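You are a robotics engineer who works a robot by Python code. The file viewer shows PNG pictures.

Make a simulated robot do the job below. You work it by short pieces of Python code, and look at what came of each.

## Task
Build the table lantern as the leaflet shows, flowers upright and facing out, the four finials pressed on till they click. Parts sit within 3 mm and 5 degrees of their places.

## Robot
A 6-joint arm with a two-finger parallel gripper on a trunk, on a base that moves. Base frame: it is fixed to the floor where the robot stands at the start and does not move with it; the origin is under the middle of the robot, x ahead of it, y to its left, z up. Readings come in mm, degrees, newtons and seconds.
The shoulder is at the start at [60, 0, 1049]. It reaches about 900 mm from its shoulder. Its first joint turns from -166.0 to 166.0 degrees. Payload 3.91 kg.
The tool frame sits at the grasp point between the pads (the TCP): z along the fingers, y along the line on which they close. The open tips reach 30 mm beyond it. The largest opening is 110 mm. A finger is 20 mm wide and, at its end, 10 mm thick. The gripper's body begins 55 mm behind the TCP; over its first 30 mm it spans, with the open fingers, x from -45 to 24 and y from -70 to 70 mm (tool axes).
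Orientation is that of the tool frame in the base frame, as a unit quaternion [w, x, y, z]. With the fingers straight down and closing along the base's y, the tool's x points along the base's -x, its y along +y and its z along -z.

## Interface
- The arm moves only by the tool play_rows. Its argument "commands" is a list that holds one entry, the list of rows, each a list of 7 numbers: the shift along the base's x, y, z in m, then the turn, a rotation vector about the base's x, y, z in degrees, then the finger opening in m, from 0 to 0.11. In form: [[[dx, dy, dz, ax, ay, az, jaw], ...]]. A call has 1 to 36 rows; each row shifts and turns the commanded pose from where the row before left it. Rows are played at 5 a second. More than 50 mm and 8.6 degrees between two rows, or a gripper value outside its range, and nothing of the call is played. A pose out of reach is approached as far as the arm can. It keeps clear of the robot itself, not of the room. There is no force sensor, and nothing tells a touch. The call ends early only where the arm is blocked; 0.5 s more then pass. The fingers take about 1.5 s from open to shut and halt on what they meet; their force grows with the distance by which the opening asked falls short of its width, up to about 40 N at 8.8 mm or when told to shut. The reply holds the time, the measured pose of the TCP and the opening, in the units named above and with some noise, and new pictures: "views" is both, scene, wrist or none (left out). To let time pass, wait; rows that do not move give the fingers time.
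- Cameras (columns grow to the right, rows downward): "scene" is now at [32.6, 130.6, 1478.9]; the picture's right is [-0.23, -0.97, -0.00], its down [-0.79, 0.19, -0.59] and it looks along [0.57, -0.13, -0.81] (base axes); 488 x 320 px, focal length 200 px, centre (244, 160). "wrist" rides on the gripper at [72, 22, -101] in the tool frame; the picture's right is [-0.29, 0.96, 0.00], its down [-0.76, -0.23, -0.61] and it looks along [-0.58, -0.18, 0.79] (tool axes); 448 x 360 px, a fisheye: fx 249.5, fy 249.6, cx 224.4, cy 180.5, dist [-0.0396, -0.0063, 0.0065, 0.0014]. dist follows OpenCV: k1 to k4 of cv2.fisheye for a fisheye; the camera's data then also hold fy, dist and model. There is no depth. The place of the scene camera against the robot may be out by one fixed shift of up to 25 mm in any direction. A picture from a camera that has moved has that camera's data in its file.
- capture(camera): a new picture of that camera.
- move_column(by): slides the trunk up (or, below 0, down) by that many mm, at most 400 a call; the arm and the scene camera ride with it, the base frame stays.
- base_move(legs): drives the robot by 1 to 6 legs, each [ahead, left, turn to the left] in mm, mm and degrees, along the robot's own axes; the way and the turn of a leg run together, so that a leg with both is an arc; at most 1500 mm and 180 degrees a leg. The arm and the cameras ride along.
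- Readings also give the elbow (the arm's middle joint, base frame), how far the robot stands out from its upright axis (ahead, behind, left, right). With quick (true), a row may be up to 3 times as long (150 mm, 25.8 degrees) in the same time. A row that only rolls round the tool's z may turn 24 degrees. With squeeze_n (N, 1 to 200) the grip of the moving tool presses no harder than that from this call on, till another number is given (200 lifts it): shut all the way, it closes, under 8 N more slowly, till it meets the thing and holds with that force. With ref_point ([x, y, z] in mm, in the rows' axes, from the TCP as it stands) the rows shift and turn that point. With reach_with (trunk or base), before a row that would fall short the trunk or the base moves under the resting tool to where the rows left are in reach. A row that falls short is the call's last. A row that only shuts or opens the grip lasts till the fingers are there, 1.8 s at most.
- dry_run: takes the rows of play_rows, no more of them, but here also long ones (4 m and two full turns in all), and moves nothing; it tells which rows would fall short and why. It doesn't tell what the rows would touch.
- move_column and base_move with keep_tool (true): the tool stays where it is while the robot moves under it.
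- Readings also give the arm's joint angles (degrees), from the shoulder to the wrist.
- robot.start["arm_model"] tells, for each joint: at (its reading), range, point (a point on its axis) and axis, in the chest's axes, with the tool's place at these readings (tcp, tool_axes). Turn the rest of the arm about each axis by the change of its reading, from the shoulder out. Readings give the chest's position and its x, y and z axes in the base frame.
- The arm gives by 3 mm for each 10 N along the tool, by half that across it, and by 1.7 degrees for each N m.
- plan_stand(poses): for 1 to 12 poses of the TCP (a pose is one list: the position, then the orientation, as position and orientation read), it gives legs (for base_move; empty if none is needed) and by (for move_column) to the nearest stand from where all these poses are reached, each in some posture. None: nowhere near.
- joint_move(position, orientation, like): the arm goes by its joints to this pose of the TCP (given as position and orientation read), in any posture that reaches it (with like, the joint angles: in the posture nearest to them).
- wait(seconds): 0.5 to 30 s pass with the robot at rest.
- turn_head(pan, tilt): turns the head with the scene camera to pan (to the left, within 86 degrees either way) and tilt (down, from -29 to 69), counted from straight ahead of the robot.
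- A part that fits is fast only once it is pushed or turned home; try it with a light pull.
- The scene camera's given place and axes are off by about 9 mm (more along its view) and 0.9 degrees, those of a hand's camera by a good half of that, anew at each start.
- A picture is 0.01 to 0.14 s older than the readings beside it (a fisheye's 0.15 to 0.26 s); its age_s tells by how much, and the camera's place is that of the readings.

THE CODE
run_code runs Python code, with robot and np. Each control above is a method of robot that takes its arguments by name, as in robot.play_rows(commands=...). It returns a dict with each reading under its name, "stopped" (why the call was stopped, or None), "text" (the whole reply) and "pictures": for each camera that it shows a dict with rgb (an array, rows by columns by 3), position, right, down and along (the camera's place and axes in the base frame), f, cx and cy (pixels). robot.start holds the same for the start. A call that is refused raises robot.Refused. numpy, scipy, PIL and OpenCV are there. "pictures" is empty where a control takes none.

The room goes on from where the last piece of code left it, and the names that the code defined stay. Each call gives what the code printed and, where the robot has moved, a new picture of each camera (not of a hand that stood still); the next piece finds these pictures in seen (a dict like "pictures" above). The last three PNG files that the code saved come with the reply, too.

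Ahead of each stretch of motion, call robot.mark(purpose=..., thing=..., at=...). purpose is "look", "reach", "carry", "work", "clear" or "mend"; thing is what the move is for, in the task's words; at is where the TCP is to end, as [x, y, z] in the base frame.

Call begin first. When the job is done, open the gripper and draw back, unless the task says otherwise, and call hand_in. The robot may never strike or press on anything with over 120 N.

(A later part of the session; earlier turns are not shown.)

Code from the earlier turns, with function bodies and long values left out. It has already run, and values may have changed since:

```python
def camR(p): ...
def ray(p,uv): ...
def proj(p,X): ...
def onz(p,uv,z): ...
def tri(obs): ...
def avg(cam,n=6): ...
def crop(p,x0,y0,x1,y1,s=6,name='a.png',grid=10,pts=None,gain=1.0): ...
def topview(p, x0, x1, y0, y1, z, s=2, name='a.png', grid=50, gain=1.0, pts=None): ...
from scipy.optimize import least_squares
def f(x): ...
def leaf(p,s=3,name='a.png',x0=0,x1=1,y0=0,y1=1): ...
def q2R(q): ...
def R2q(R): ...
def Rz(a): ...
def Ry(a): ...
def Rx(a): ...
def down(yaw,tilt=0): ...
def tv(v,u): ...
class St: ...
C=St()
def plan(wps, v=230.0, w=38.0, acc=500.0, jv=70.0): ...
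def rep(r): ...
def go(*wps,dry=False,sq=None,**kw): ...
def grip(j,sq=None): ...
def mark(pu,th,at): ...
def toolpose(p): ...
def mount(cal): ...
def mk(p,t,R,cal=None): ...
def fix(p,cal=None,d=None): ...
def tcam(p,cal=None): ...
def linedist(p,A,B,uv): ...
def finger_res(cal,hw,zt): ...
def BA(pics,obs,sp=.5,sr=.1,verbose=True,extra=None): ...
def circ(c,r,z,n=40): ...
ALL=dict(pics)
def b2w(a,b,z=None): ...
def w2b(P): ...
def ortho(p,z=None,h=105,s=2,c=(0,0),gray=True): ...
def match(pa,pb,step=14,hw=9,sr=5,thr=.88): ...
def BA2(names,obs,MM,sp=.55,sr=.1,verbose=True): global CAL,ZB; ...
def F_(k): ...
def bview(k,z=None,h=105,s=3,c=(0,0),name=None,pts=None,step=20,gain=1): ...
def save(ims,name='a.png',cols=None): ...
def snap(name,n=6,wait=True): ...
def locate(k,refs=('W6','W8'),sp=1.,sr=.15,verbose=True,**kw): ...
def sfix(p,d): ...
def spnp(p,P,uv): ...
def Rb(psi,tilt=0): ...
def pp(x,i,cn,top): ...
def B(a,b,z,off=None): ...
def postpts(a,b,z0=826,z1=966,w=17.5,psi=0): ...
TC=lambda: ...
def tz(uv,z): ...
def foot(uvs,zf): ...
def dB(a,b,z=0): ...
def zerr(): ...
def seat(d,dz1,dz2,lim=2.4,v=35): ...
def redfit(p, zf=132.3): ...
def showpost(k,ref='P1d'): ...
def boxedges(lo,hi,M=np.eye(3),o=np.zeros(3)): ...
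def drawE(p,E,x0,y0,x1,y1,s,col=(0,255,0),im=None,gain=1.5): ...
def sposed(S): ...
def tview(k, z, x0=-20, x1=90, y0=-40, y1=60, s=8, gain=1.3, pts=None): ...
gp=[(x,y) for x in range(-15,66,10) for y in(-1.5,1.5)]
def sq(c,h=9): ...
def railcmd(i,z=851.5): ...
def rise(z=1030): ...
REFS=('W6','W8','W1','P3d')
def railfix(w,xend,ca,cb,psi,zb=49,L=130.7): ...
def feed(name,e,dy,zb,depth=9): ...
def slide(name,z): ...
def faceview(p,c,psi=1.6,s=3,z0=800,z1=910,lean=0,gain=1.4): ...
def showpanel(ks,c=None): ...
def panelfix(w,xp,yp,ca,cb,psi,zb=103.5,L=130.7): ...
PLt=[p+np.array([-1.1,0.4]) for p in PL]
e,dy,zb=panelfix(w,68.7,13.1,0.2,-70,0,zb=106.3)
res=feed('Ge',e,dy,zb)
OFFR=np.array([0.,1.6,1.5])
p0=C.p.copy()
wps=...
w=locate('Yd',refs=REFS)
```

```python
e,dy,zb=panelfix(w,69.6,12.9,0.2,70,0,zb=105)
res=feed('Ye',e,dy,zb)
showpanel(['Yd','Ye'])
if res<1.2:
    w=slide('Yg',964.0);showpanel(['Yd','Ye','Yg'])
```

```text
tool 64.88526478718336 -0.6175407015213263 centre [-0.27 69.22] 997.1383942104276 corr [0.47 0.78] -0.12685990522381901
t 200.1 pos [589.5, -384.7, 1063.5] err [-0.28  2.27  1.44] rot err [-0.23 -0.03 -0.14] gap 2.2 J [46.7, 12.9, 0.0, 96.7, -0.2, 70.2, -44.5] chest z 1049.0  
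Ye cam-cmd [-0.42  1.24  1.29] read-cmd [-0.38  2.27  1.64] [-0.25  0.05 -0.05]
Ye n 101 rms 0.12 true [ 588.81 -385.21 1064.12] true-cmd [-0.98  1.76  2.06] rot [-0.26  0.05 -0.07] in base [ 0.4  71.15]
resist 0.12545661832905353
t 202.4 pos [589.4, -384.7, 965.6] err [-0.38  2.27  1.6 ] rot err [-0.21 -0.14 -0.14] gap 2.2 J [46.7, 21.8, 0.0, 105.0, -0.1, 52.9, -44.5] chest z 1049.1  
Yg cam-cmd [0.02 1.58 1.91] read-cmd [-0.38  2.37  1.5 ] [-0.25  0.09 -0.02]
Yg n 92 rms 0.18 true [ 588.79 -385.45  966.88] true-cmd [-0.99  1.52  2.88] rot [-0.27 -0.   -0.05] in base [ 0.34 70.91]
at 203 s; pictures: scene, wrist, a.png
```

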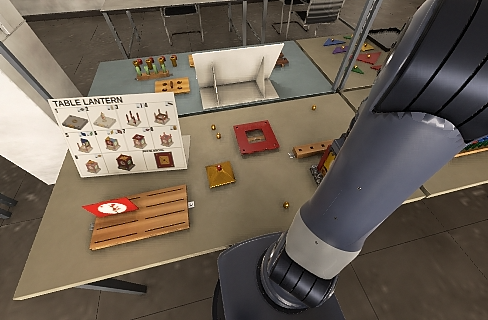

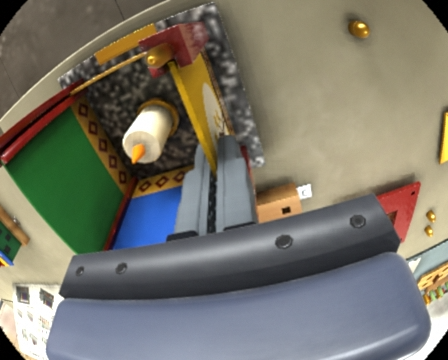

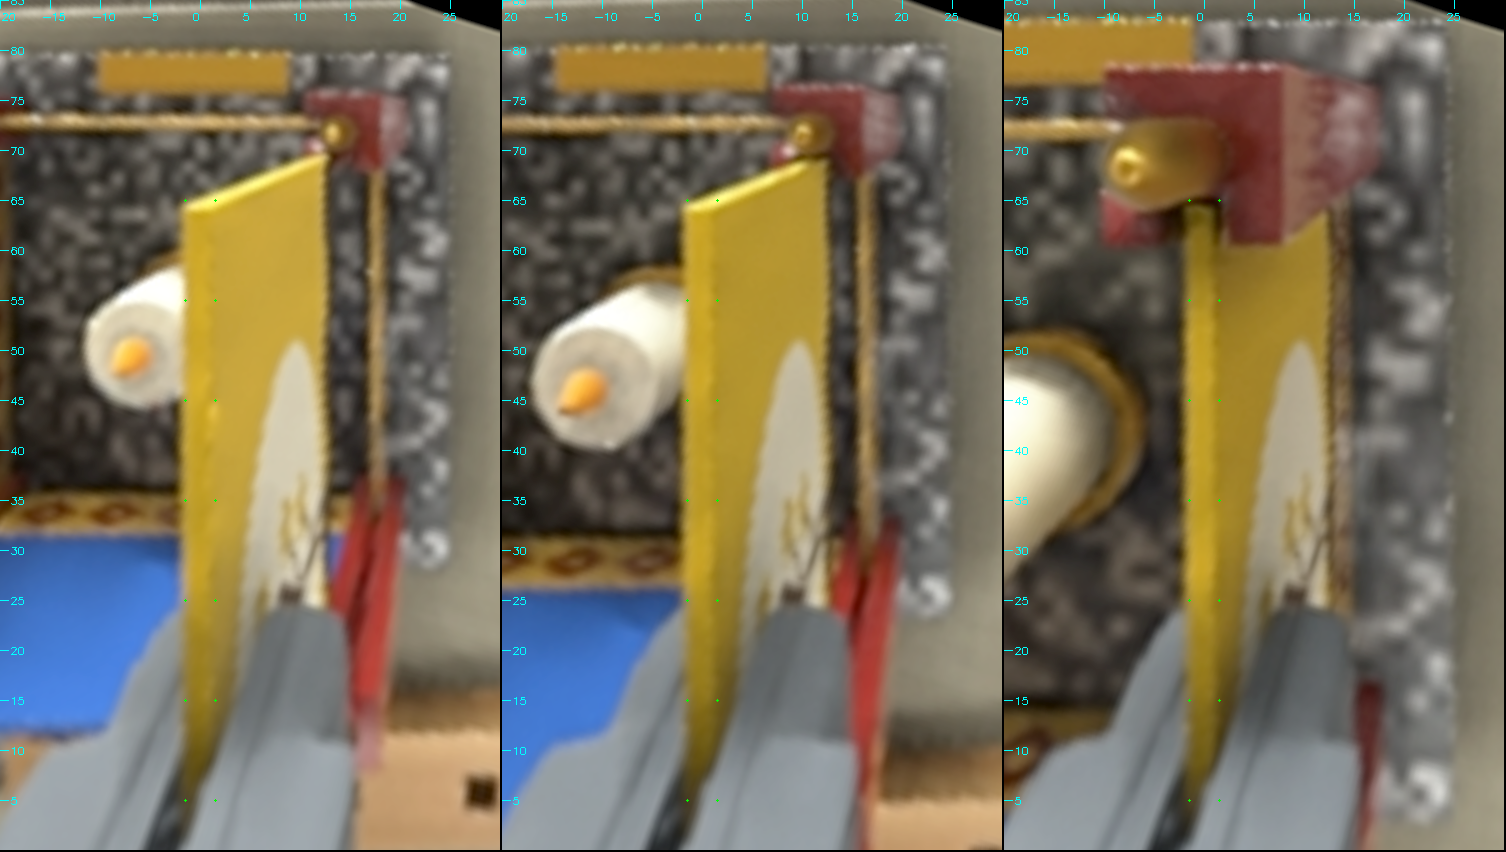

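```python
OFFR=np.array([-0.4,1.0,1.5])
mark('clear','yellow panel',[C.p[0],C.p[1],1040])
grip(18)
mark('reach','red panel',B(*PLt[2],906,OFFR))
r=go(dict(p=[C.p[0],C.p[1],1045],r=25),dict(p=B(25,230,1048),R=Rb(20),r=100),dict(p=B(53,740,1010),R=Rb(89),r=80),dict(p=B(*PLt[2],958,OFFR),R=Rb(91.5),j=22,r=20),dict(p=B(*PLt[2],906,OFFR),v=110))
snap('Rb',6)
save([tview(k,0,y0=-20,y1=55,pts=gp,x1=85,x0=-10) for k in('Bb','Rb')])
```

```text
t 203.5 pos [589.3, -385.4, 966.0] err [-0.48  1.57  2.  ] rot err [-0.23 -0.03 -0.14] gap 18.1 J [46.7, 21.9, 0.0, 105.1, -0.1, 52.8, -44.5] chest z 1048.9  
t 209.3 pos [461.4, 361.6, 905.5] err [-2.36  2.4   1.  ] rot err [-0.27  0.21  0.17] gap 21.7 J [-56.9, 57.0, 0.0, 56.4, 0.1, 66.8, -33.1] chest z 1048.0  
Rb cam-cmd [-1.66  1.97  0.81] read-cmd [-2.36  2.5   0.9 ] [-0.29  0.14  0.21]
at 210 s; pictures: scene, wrist, a.png
```

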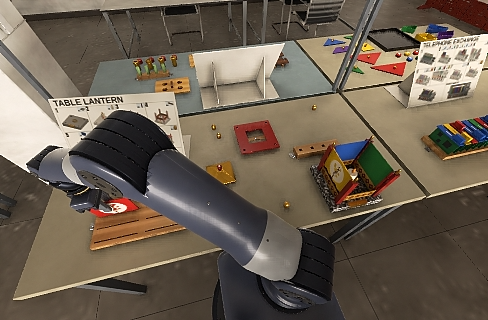

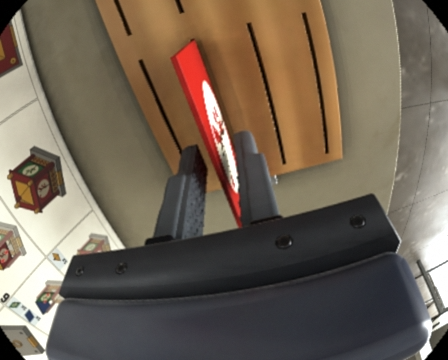

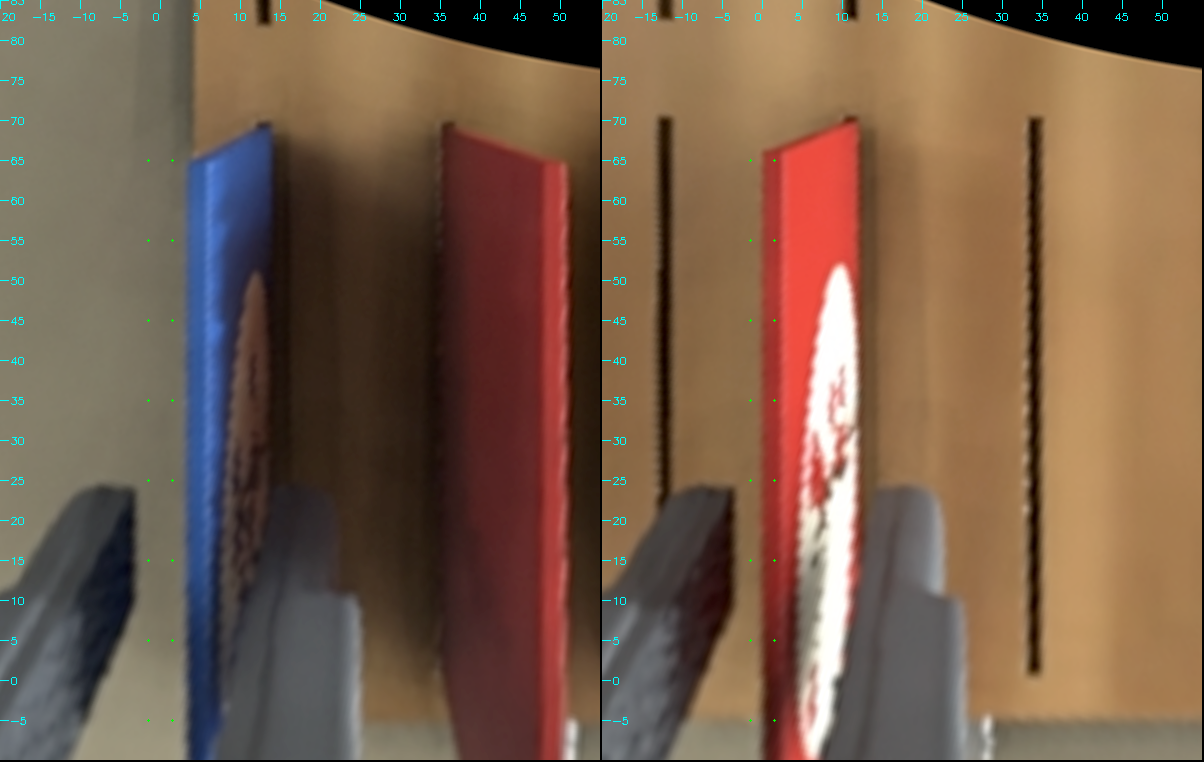

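```python
grip(0,sq=40)
mark('carry','red panel',B(-70,0,966))
p0=C.p.copy()
wps=[dict(p=p0+[0,0,16],v=70,r=1),dict(p=p0+[0,0,70],r=45),dict(p=B(45,400,1105),r=140),dict(p=B(-60,70,1119),R=Rb(90),r=45),dict(p=B(-70.8,1.8,1099))]
r=go(*wps)
snap('Rd',8);w=locate('Rd',refs=REFS)
showpanel(['Be','Rd'],(-70,-70))
```

```text
t 210.6 pos [461.9, 361.8, 905.6] err [-1.86  2.6   1.1 ] rot err [-0.27  0.21  0.17] gap 2.0 J [-56.9, 57.0, 0.0, 56.2, 0.0, 66.9, -33.0] chest z 1048.0  
t 216.4 pos [536.2, -468.8, 1100.9] err [-0.77  1.21  2.7 ] rot err [-0.25  0.05  0.12] gap 2.0 J [62.0, 12.7, 0.0, 90.2, -0.2, 77.0, -150.5] chest z 1047.7  
Rd cam-cmd [-1.04  0.71  2.53] read-cmd [-0.67  1.31  2.7 ] [-0.28  0.09  0.16]
Rd n 49 rms 0.17 true [ 536.84 -469.77 1101.13] true-cmd [-0.13  0.24  2.93] rot [-0.32 -0.01  0.15] in base [-69.79   0.98]
at 217 s; pictures: scene, wrist, a.png
```

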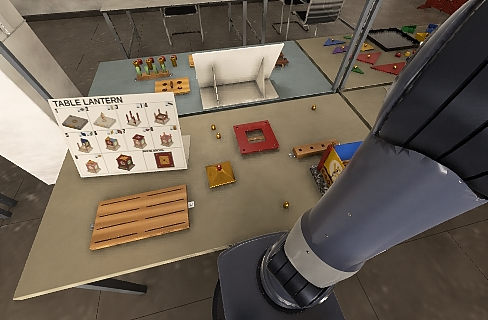

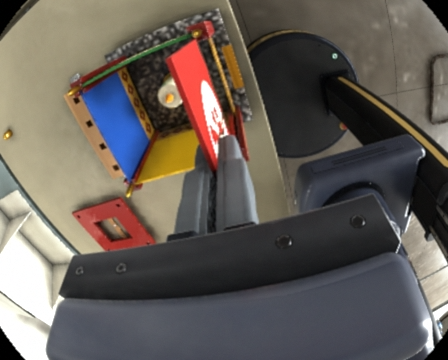

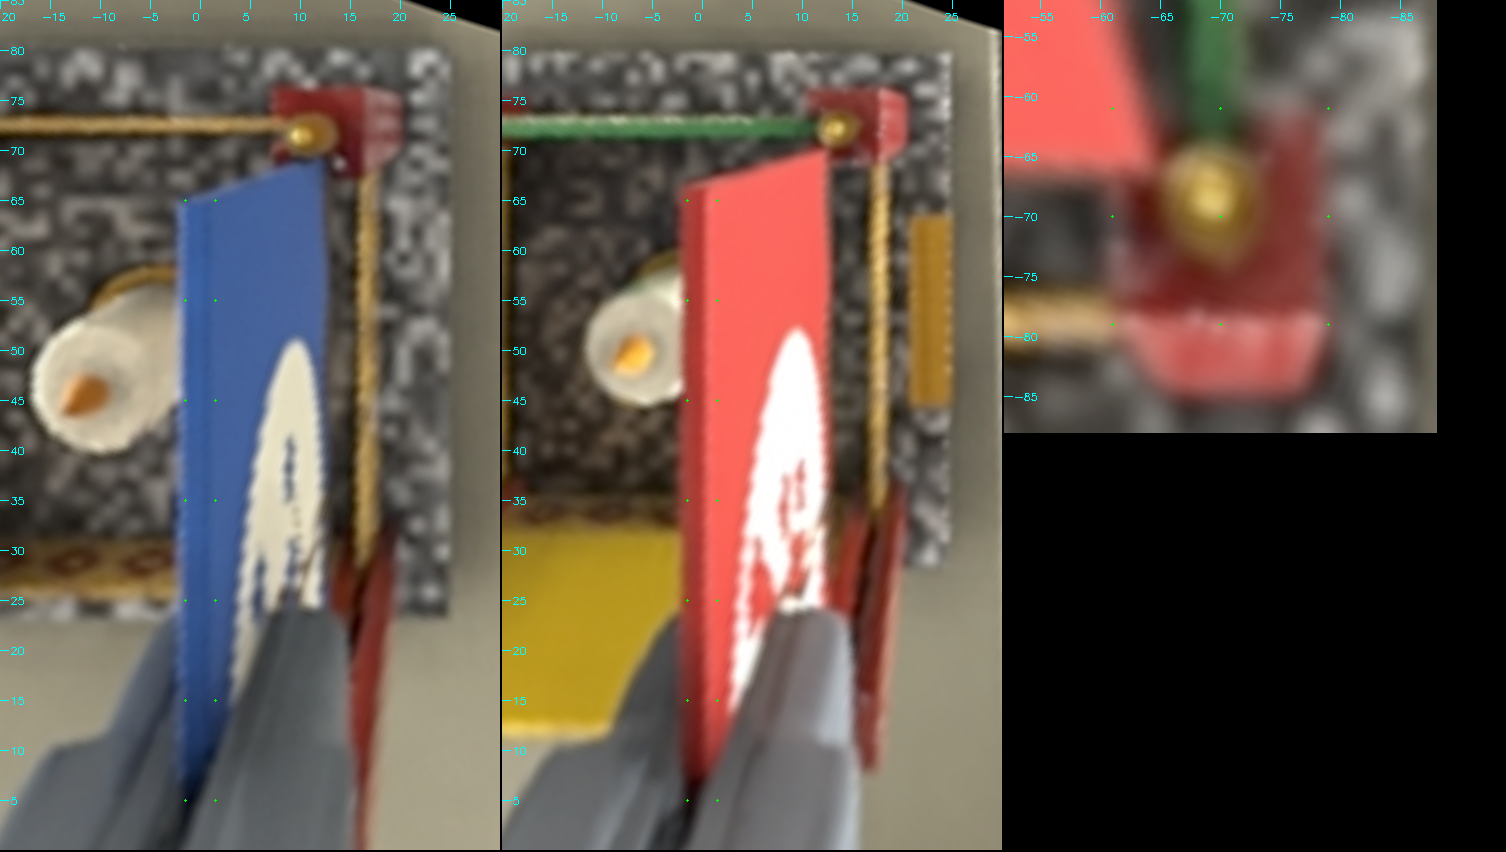

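```python
e,dy,zb=panelfix(w,70.2,12.8,-69.6,0.2,90,zb=103.5)
res=feed('Re',e,dy,zb)
showpanel(['Rd','Re'])
if res<1.2:
    w=slide('Rg',962.0);showpanel(['Rd','Re','Rg'])
save([crop(ALL['P1a'],280,60,440,200,5,None,gain=1.2),crop(ALL['P1b'],295,80,448,220,5,None,gain=1.2)],'b.png')
```

```text
tool 66.16475952978041 -0.6318733305102775 centre [-69.27  -0.41] 997.6317517452915 corr [-0.33  0.61] -0.152515981736479
t 218.2 pos [535.0, -468.3, 1061.0] err [-1.51  1.19  1.43] rot err [-0.25  0.05  0.27] gap 2.0 J [62.0, 14.8, 0.0, 95.0, -0.2, 70.2, -150.4] chest z 1047.7  
Re cam-cmd [-1.14  0.65  2.8 ] read-cmd [-1.51  1.29  1.73] [-0.25  0.03  0.28]
Re n 65 rms 0.17 true [ 535.67 -469.08 1062.17] true-cmd [-0.84  0.41  2.6 ] rot [-0.26 -0.02  0.32] in base [-70.77   1.93]
resist -0.3285659459254475
t 220.6 pos [537.2, -469.3, 965.4] err [0.69 0.19 3.4 ] rot err [-0.16 -0.02  0.27] gap 2.0 J [62.1, 23.6, 0.0, 102.9, -0.2, 53.3, -150.5] chest z 1047.8  
Rg cam-cmd [-1.2   0.57  2.51] read-cmd [0.89 0.09 3.4 ] [-0.3  -0.03  0.41]
Rg n 53 rms 0.2 true [ 536.69 -470.57  965.49] true-cmd [ 0.18 -1.08  3.49] rot [-0.2  -0.03  0.35] in base [-70.13   0.24]
at 221 s; pictures: scene, wrist, a.png, b.png
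```

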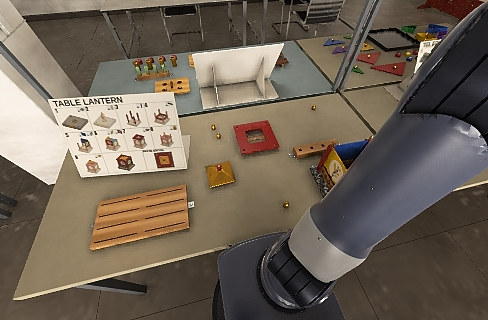

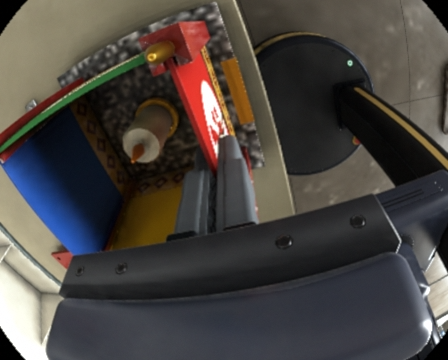

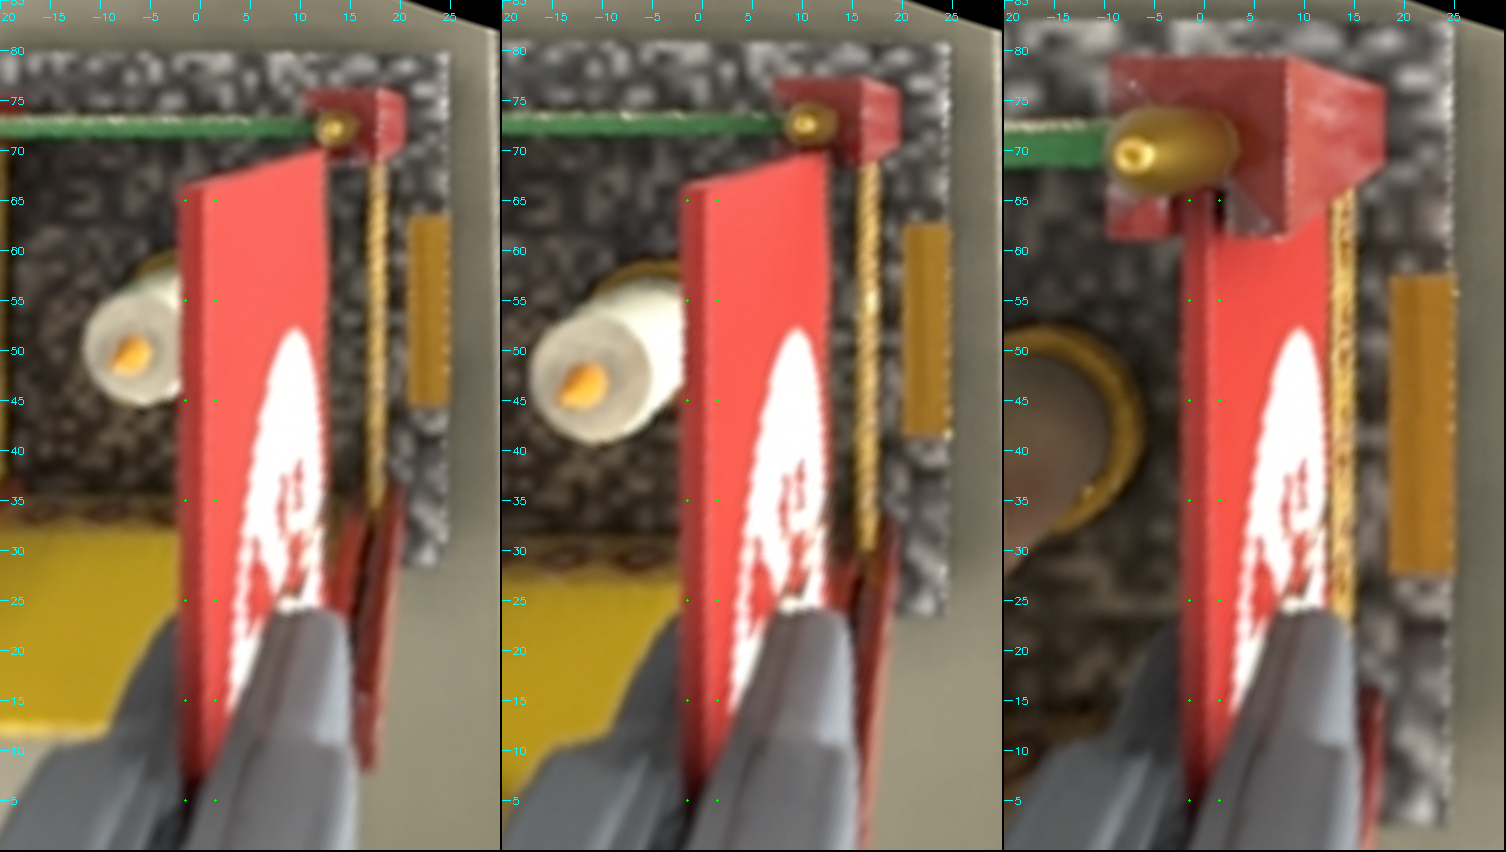

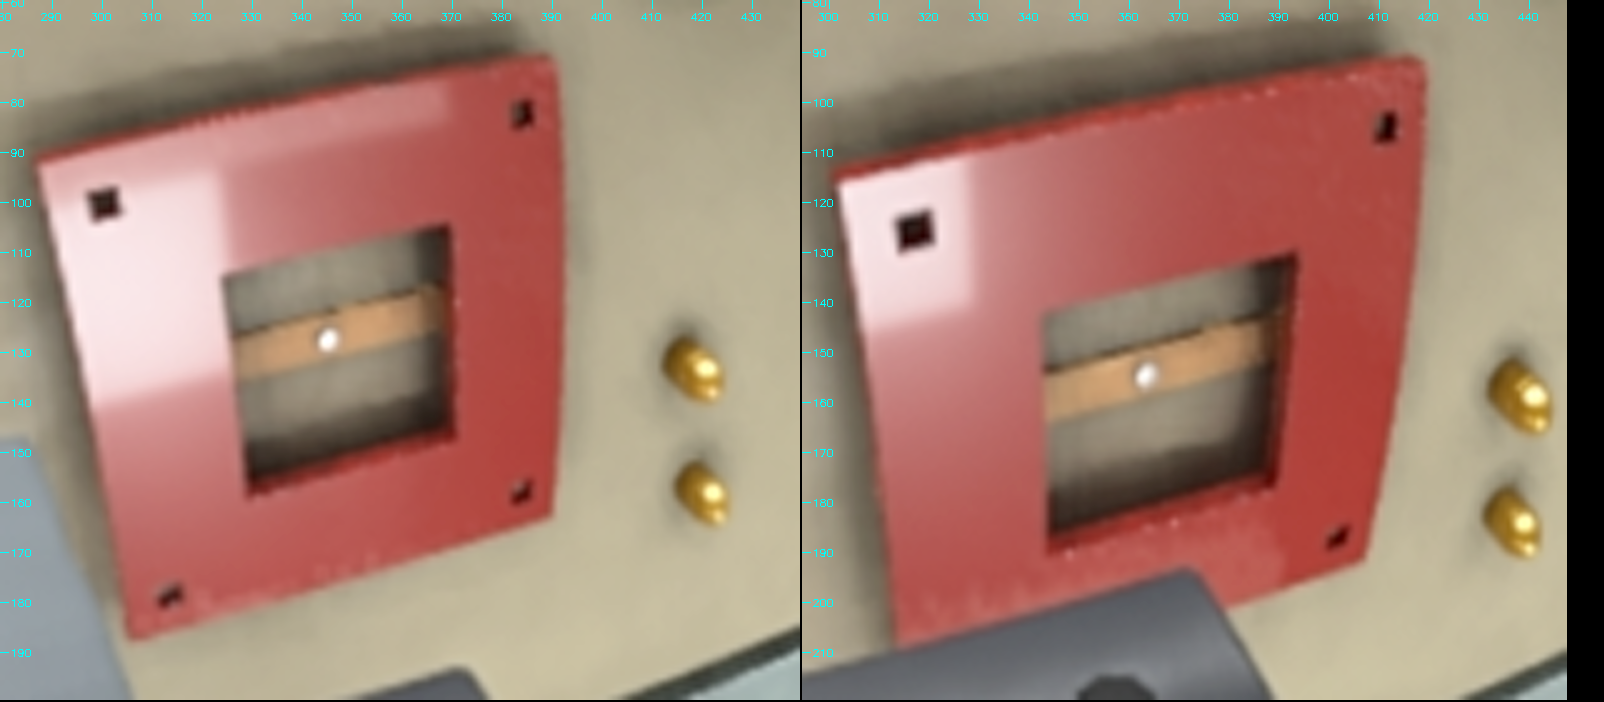

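```python
save([crop(ALL['R3d'],310,150,430,230,6,None,gain=1.2),crop(ALL['Yd'],305,70,448,215,6,None,gain=1.2),crop(ALL['P3b'],365,80,448,210,6,None,gain=1.2),crop(ALL['Rd'],0,110,160,260,5,None,gain=1.2)],'a.png',cols=2)
for n_,a,b in(('hNR',(300.6,100.2),(317.2,125.7)),('hNL',(384,82),(411.3,104.8)),('hFL',(383.8,158),(401.8,187)),('cNR',(287.2,92.6),(301.6,116.2)),('oNR',(323.8,114.3),(342.7,142.2)),('oNL',(370,104.2),(393.7,130)),('screw',(345.3,127.3),(363.5,154.6)),('fin2tip',(422,138),(442,164)),('fin3tip',(423.5,162.5),(440,189))):
    P,e=tri([(F_('P1a'),a),(F_('P1b'),b)]);print(n_,P,w2b(P),e)
```

```text
hNR [ 788.2  -204.81  821.46] [236.27 200.26] [array([-0.1,  0. ]), array([ 0.1, -0.1])]
hNL [751.75 -70.43 821.07] [232.05 339.43] [array([-0.1,  0.1]), array([ 0.1, -0.2])]
hFL [885.25 -36.   822.53] [369.89 341.89] [array([ 0.1, -0.1]), array([-0.1,  0.1])]
cNR [ 778.68 -223.13  817.59] [222.75 184.65] [array([-0.1,  0.1]), array([ 0.1, -0.1])]
oNR [ 808.17 -168.81  823.07] [264.06 230.63] [array([-0.1,  0. ]), array([ 0.1, -0.1])]
oNL [790.74 -89.06 818.24] [265.64 312.25] [array([-0.1,  0.2]), array([ 0.2, -0.2])]
screw [ 837.88 -119.07  803.42] [304.52 272.1 ] [array([-0.1,  0.1]), array([ 0.1, -0.1])]
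fin2tip [845.07  53.65 819.06] [351.65 438.42] [array([-0.,  0.]), array([ 0., -0.])]
fin3tip [899.41  82.81 820.66] [411.28 454.16] [array([-0.1,  0.1]), array([ 0.1, -0.1])]
at 221 s; pictures: a.png
```

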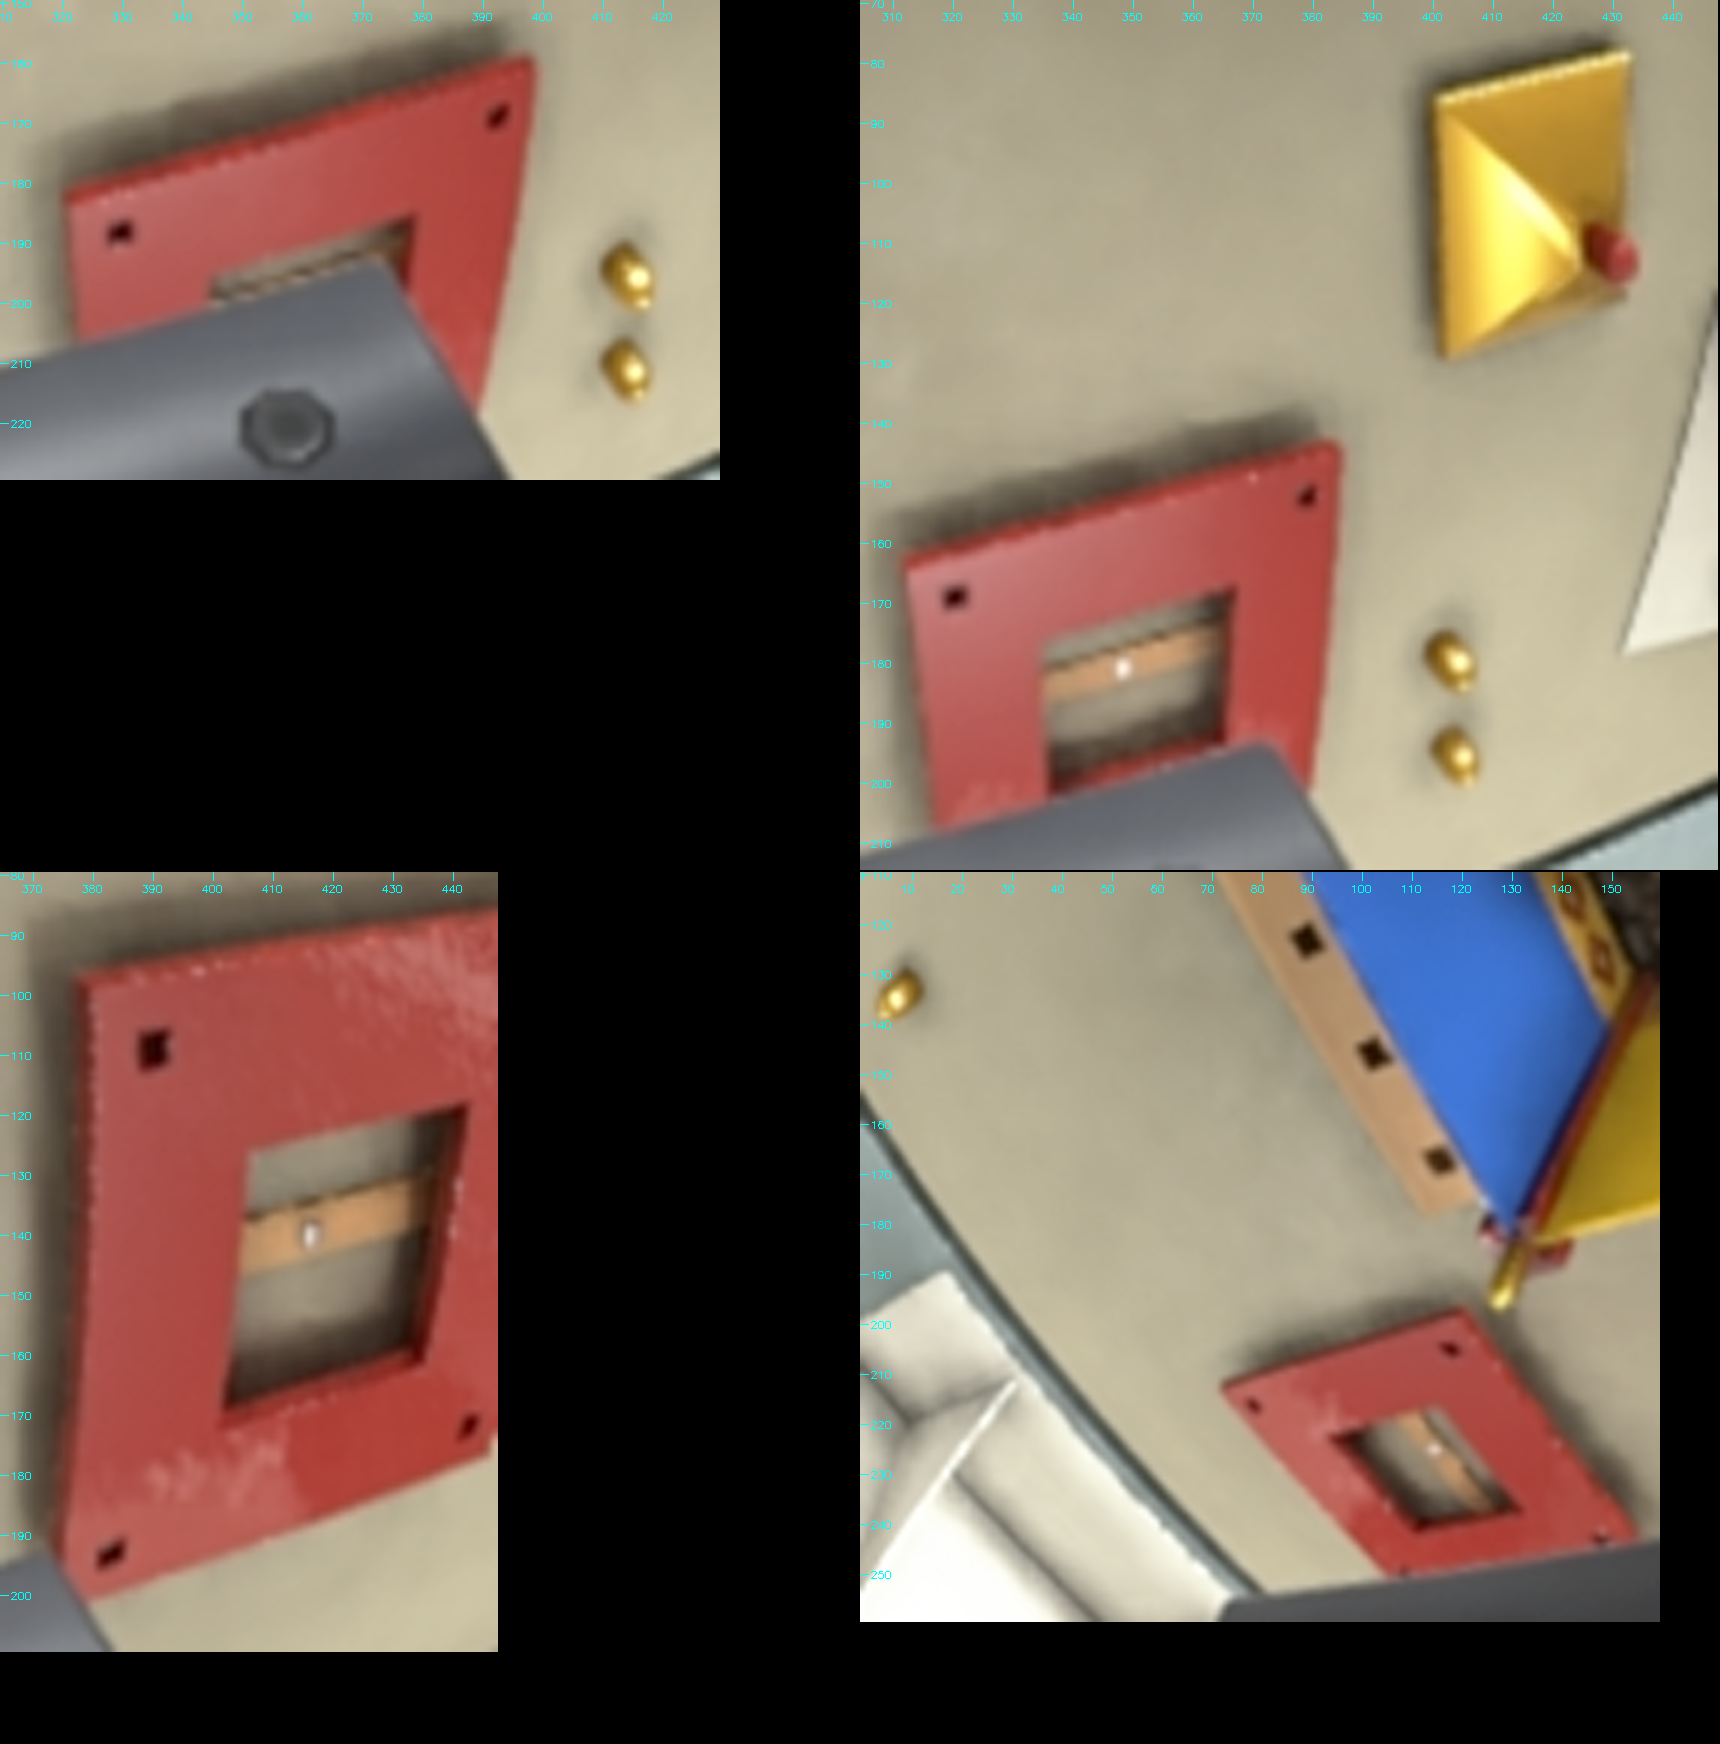

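```python
Q={'NR':(-1,-1),'NL':(-1,1),'FL':(1,1),'FR':(1,-1)}
ro=[('P1a','h','NR',(300.6,100.2)),('P1a','h','NL',(384,82)),('P1a','h','FL',(383.8,158)),('P1a','h','FR',(313.7,178.6)),('P1a','c','NR',(287.2,92.6)),('P1a','c','FR',(305,188)),('P1a','c','FL',(390,163)),
('P1a','o','NR',(323.8,114.3)),('P1a','o','NL',(370,104.2)),('P1a','o','FL',(370.7,147.2)),('P1a','o','FR',(329,159)),
('P1b','h','NR',(317.2,125.7)),('P1b','h','NL',(411.3,104.8)),('P1b','h','FL',(401.8,187)),('P1b','c','NR',(301.6,116.2)),('P1b','o','NR',(342.7,142.2)),('P1b','o','NL',(393.7,130)),
('R3d','h','NR',(329.5,188.2)),('R3d','h','NL',(392.5,169)),('R3d','c','NR',(320.3,183.8)),('Yd','h','NR',(320.3,169)),('Yd','h','NL',(379,152.2)),('Yd','o','NL',(367.3,167.5)),
('P3b','h','NR',(390.2,109)),('P3b','h','FR',(383,193)),('P3b','h','FL',(442.8,171.7)),('P3b','o','NR',(405.8,126)),('P3b','o','NL',(442.5,117.8)),('Rd','h','NR',(117.7,205)),('Rd','h','FR',(78.3,216.2)),('Rd','h','NL',(147.8,243))]
def rp(x,kind,q):
    h={'h':x[6],'c':x[4],'o':x[5]}[kind];v=Rz(x[2])@np.array([Q[q][0]*h,Q[q][1]*h,0]);return b2w(x[0]+v[0],x[1]+v[1],x[3])
FF={k:F_(k) for k in ALL}
s=least_squares(lambda x:np.concatenate([proj(FF[k],rp(x,kind,q))-uv for k,kind,q,uv in ro]),[302,272,2,821,85,40,70],loss='soft_l1');RX=s.x
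print(RX,s.fun.reshape(-1,2).round(1).tolist())
print('screw',tri([(FF['P1a'],(345.3,127.3)),(FF['P1b'],(363.5,154.6)),(FF['Yd'],(348.3,180.8)),(FF['P3b'],(416.3,140)),(FF['Rd'],(114.5,225))]))
for o in ([('P1a',(422,138)),('P1b',(442,164)),('R3d',(417,199.5)),('Yd',(405.7,183.5))],[('P1a',(423.5,162.5)),('P1b',(440,189)),('R3d',(416.3,215)),('Yd',(406,199))]):
    P,e=tri([(FF[k],uv) for k,uv in o]);print(P,w2b(P),e)
```

```text
[305.09 272.55   1.61 819.17  85.86  39.6   69.93] [[-0.1, 0.0], [-0.2, 0.4], [0.2, 0.0], [-0.1, 0.0], [-0.2, -0.3], [0.7, 0.2], [0.2, 0.1], [-0.0, 0.4], [-0.5, -0.2], [-0.1, 0.4], [0.1, 0.2], [-0.2, -0.3], [-0.2, 0.0], [-0.3, -0.1], [0.1, -0.4], [-0.3, -0.0], [-0.1, -0.6], [0.1, -0.0], [-0.1, -0.1], [0.7, 0.1], [0.0, -0.0], [-0.1, 0.1], [-0.4, -0.3], [-0.1, 0.1], [0.0, 0.3], [-0.3, 0.3], [0.5, 0.5], [-0.0, 0.1], [0.4, 0.2], [0.4, 0.4], [0.6, 0.4]]
screw (array([ 839.63, -117.25,  799.94]), [array([-0.2,  0.1]), array([-0.2, -0.4]), array([0.2, 0. ]), array([-0.3, -0. ]), array([-0. ,  0.3])])
[846.    55.89 817.91] [353.07 440.39] [array([0.2, 0.2]), array([0.2, 0. ]), array([-0.1, -0.1]), array([-0.2, -0.1])]
[899.88  83.81 819.92] [411.97 455.02] [array([-0. ,  0.1]), array([ 0.1, -0.2]), array([-0.1, -0. ]), array([0.1, 0.1])]
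at 221 s; pictures: none, as the robot has not moved
```

```python
RG=RX[:2]+(Rz(RX[2])@[0,-62.8,0])[:2];OFFP=np.array([-1.2,0.9,1.2])
mark('clear','red panel',[C.p[0],C.p[1],1040])
grip(18)
mark('reach','roof',B(*RG,838,OFFP))
wps=[dict(p=[C.p[0],C.p[1],1055],r=25),dict(p=B(130,110,1060),R=Rb(42),j=45,r=70),dict(p=B(*RG,960,OFFP),R=Rb(5),j=66,r=70),dict(p=B(*RG,880,OFFP),R=Rb(1.5),r=0),dict(p=B(*RG,838,OFFP),v=100)]
r=go(*wps)
snap('Ta',6)
def roofpts(x): return np.array([rp(x,k,q) for k in 'hco' for q in Q])
crop(ALL['Ta'],60,0,448,260,4,'a.png',gain=1.2,pts=proj(F_('Ta'),roofpts(RX)));
```

```text
t 221.8 pos [537.6, -468.6, 963.4] err [1.09 0.89 1.4 ] rot err [-0.25  0.05  0.27] gap 18.1 J [62.0, 23.7, 0.0, 103.0, -0.2, 53.1, -150.3] chest z 1047.6  
t 226.9 pos [855.5, -179.8, 838.8] err [-0.34  0.25  2.  ] rot err [-0.27  0.31  0.35] gap 65.5 J [13.3, 61.2, 0.0, 61.3, -0.3, 57.7, -13.2] chest z 1048.4  
Ta cam-cmd [-2.2   0.17  1.85] read-cmd [-0.34  0.25  2.  ] [-0.29  0.43  0.27]
at 227 s; pictures: scene, wrist, a.png
```

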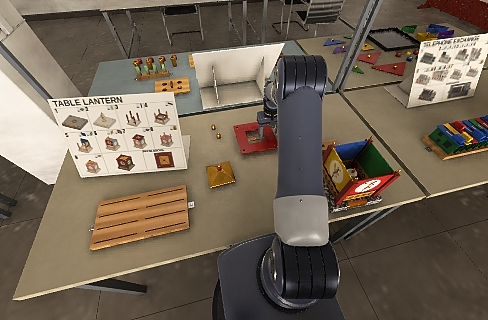

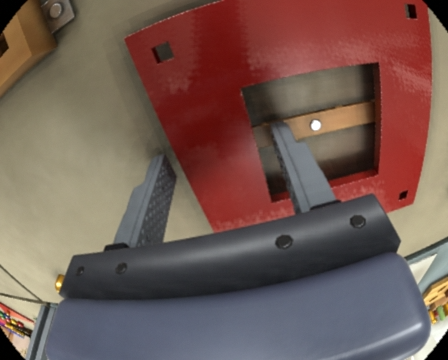

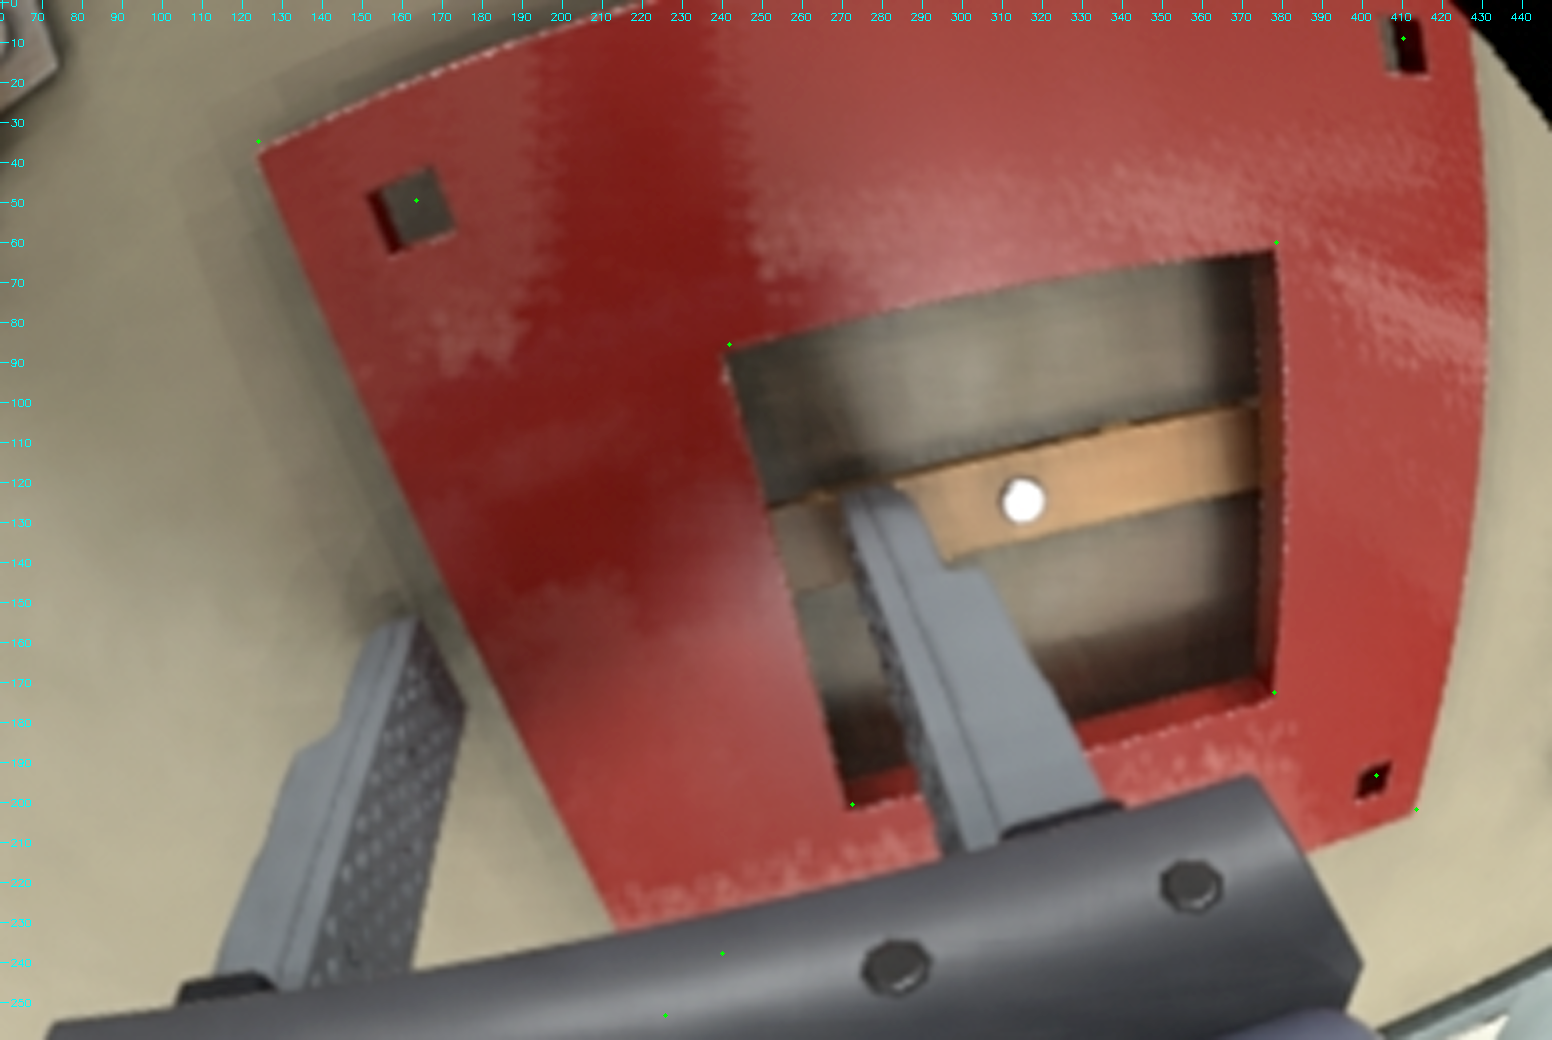

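```python
grip(0,sq=40)
snap('Tb',6)
mark('carry','roof',B(-1,-63,994))
p0=C.p.copy()
wps=[dict(p=p0+[0,0,15],v=60,r=1),dict(p=p0+[0,0,150],r=70),dict(p=B(190,110,1050),r=80),dict(p=B(15,-50,1050),R=Rb(-.1),r=25),dict(p=B(-1.2,-63,1020))]
r=go(*wps,acc=350,v=200)
snap('Td',8)
def roofshow(k):
    p=ALL[k];save([crop(p,140,28,190,75,11,None,grid=5,gain=1.3),crop(p,390,0,440,47,11,None,grid=5,gain=1.3),crop(p,380,170,430,217,11,None,grid=5,gain=1.3),
      crop(p,220,65,270,112,11,None,grid=5,gain=1.3),crop(p,355,40,405,87,11,None,grid=5,gain=1.3),crop(p,355,150,405,197,11,None,grid=5,gain=1.3)],k+'.png',cols=3)
roofshow('Tb');roofshow('Td')
```

```text
t 228.5 pos [855.2, -180.0, 839.0] err [-0.64  0.05  2.2 ] rot err [0.1  0.13 0.23] gap 45.2 J [13.4, 61.0, 0.0, 61.7, 0.1, 57.3, -13.5] chest z 1048.4  
Tb cam-cmd [-2.16  1.89  1.11] read-cmd [-0.84  0.05  2.2 ] [0.07 0.06 0.33]
t 233.8 pos [618.2, -515.9, 1021.4] err [-1.53  0.95  2.2 ] rot err [-0.13  0.1   0.1 ] gap 45.2 J [58.6, 30.7, 0.0, 80.7, -0.1, 68.5, -56.9] chest z 1048.4  
Td cam-cmd [0.17 1.25 2.09] read-cmd [-1.13  1.45  2.4 ] [-0.14 -0.06  0.28]
at 234 s; pictures: scene, wrist, Tb.png, Td.png
```

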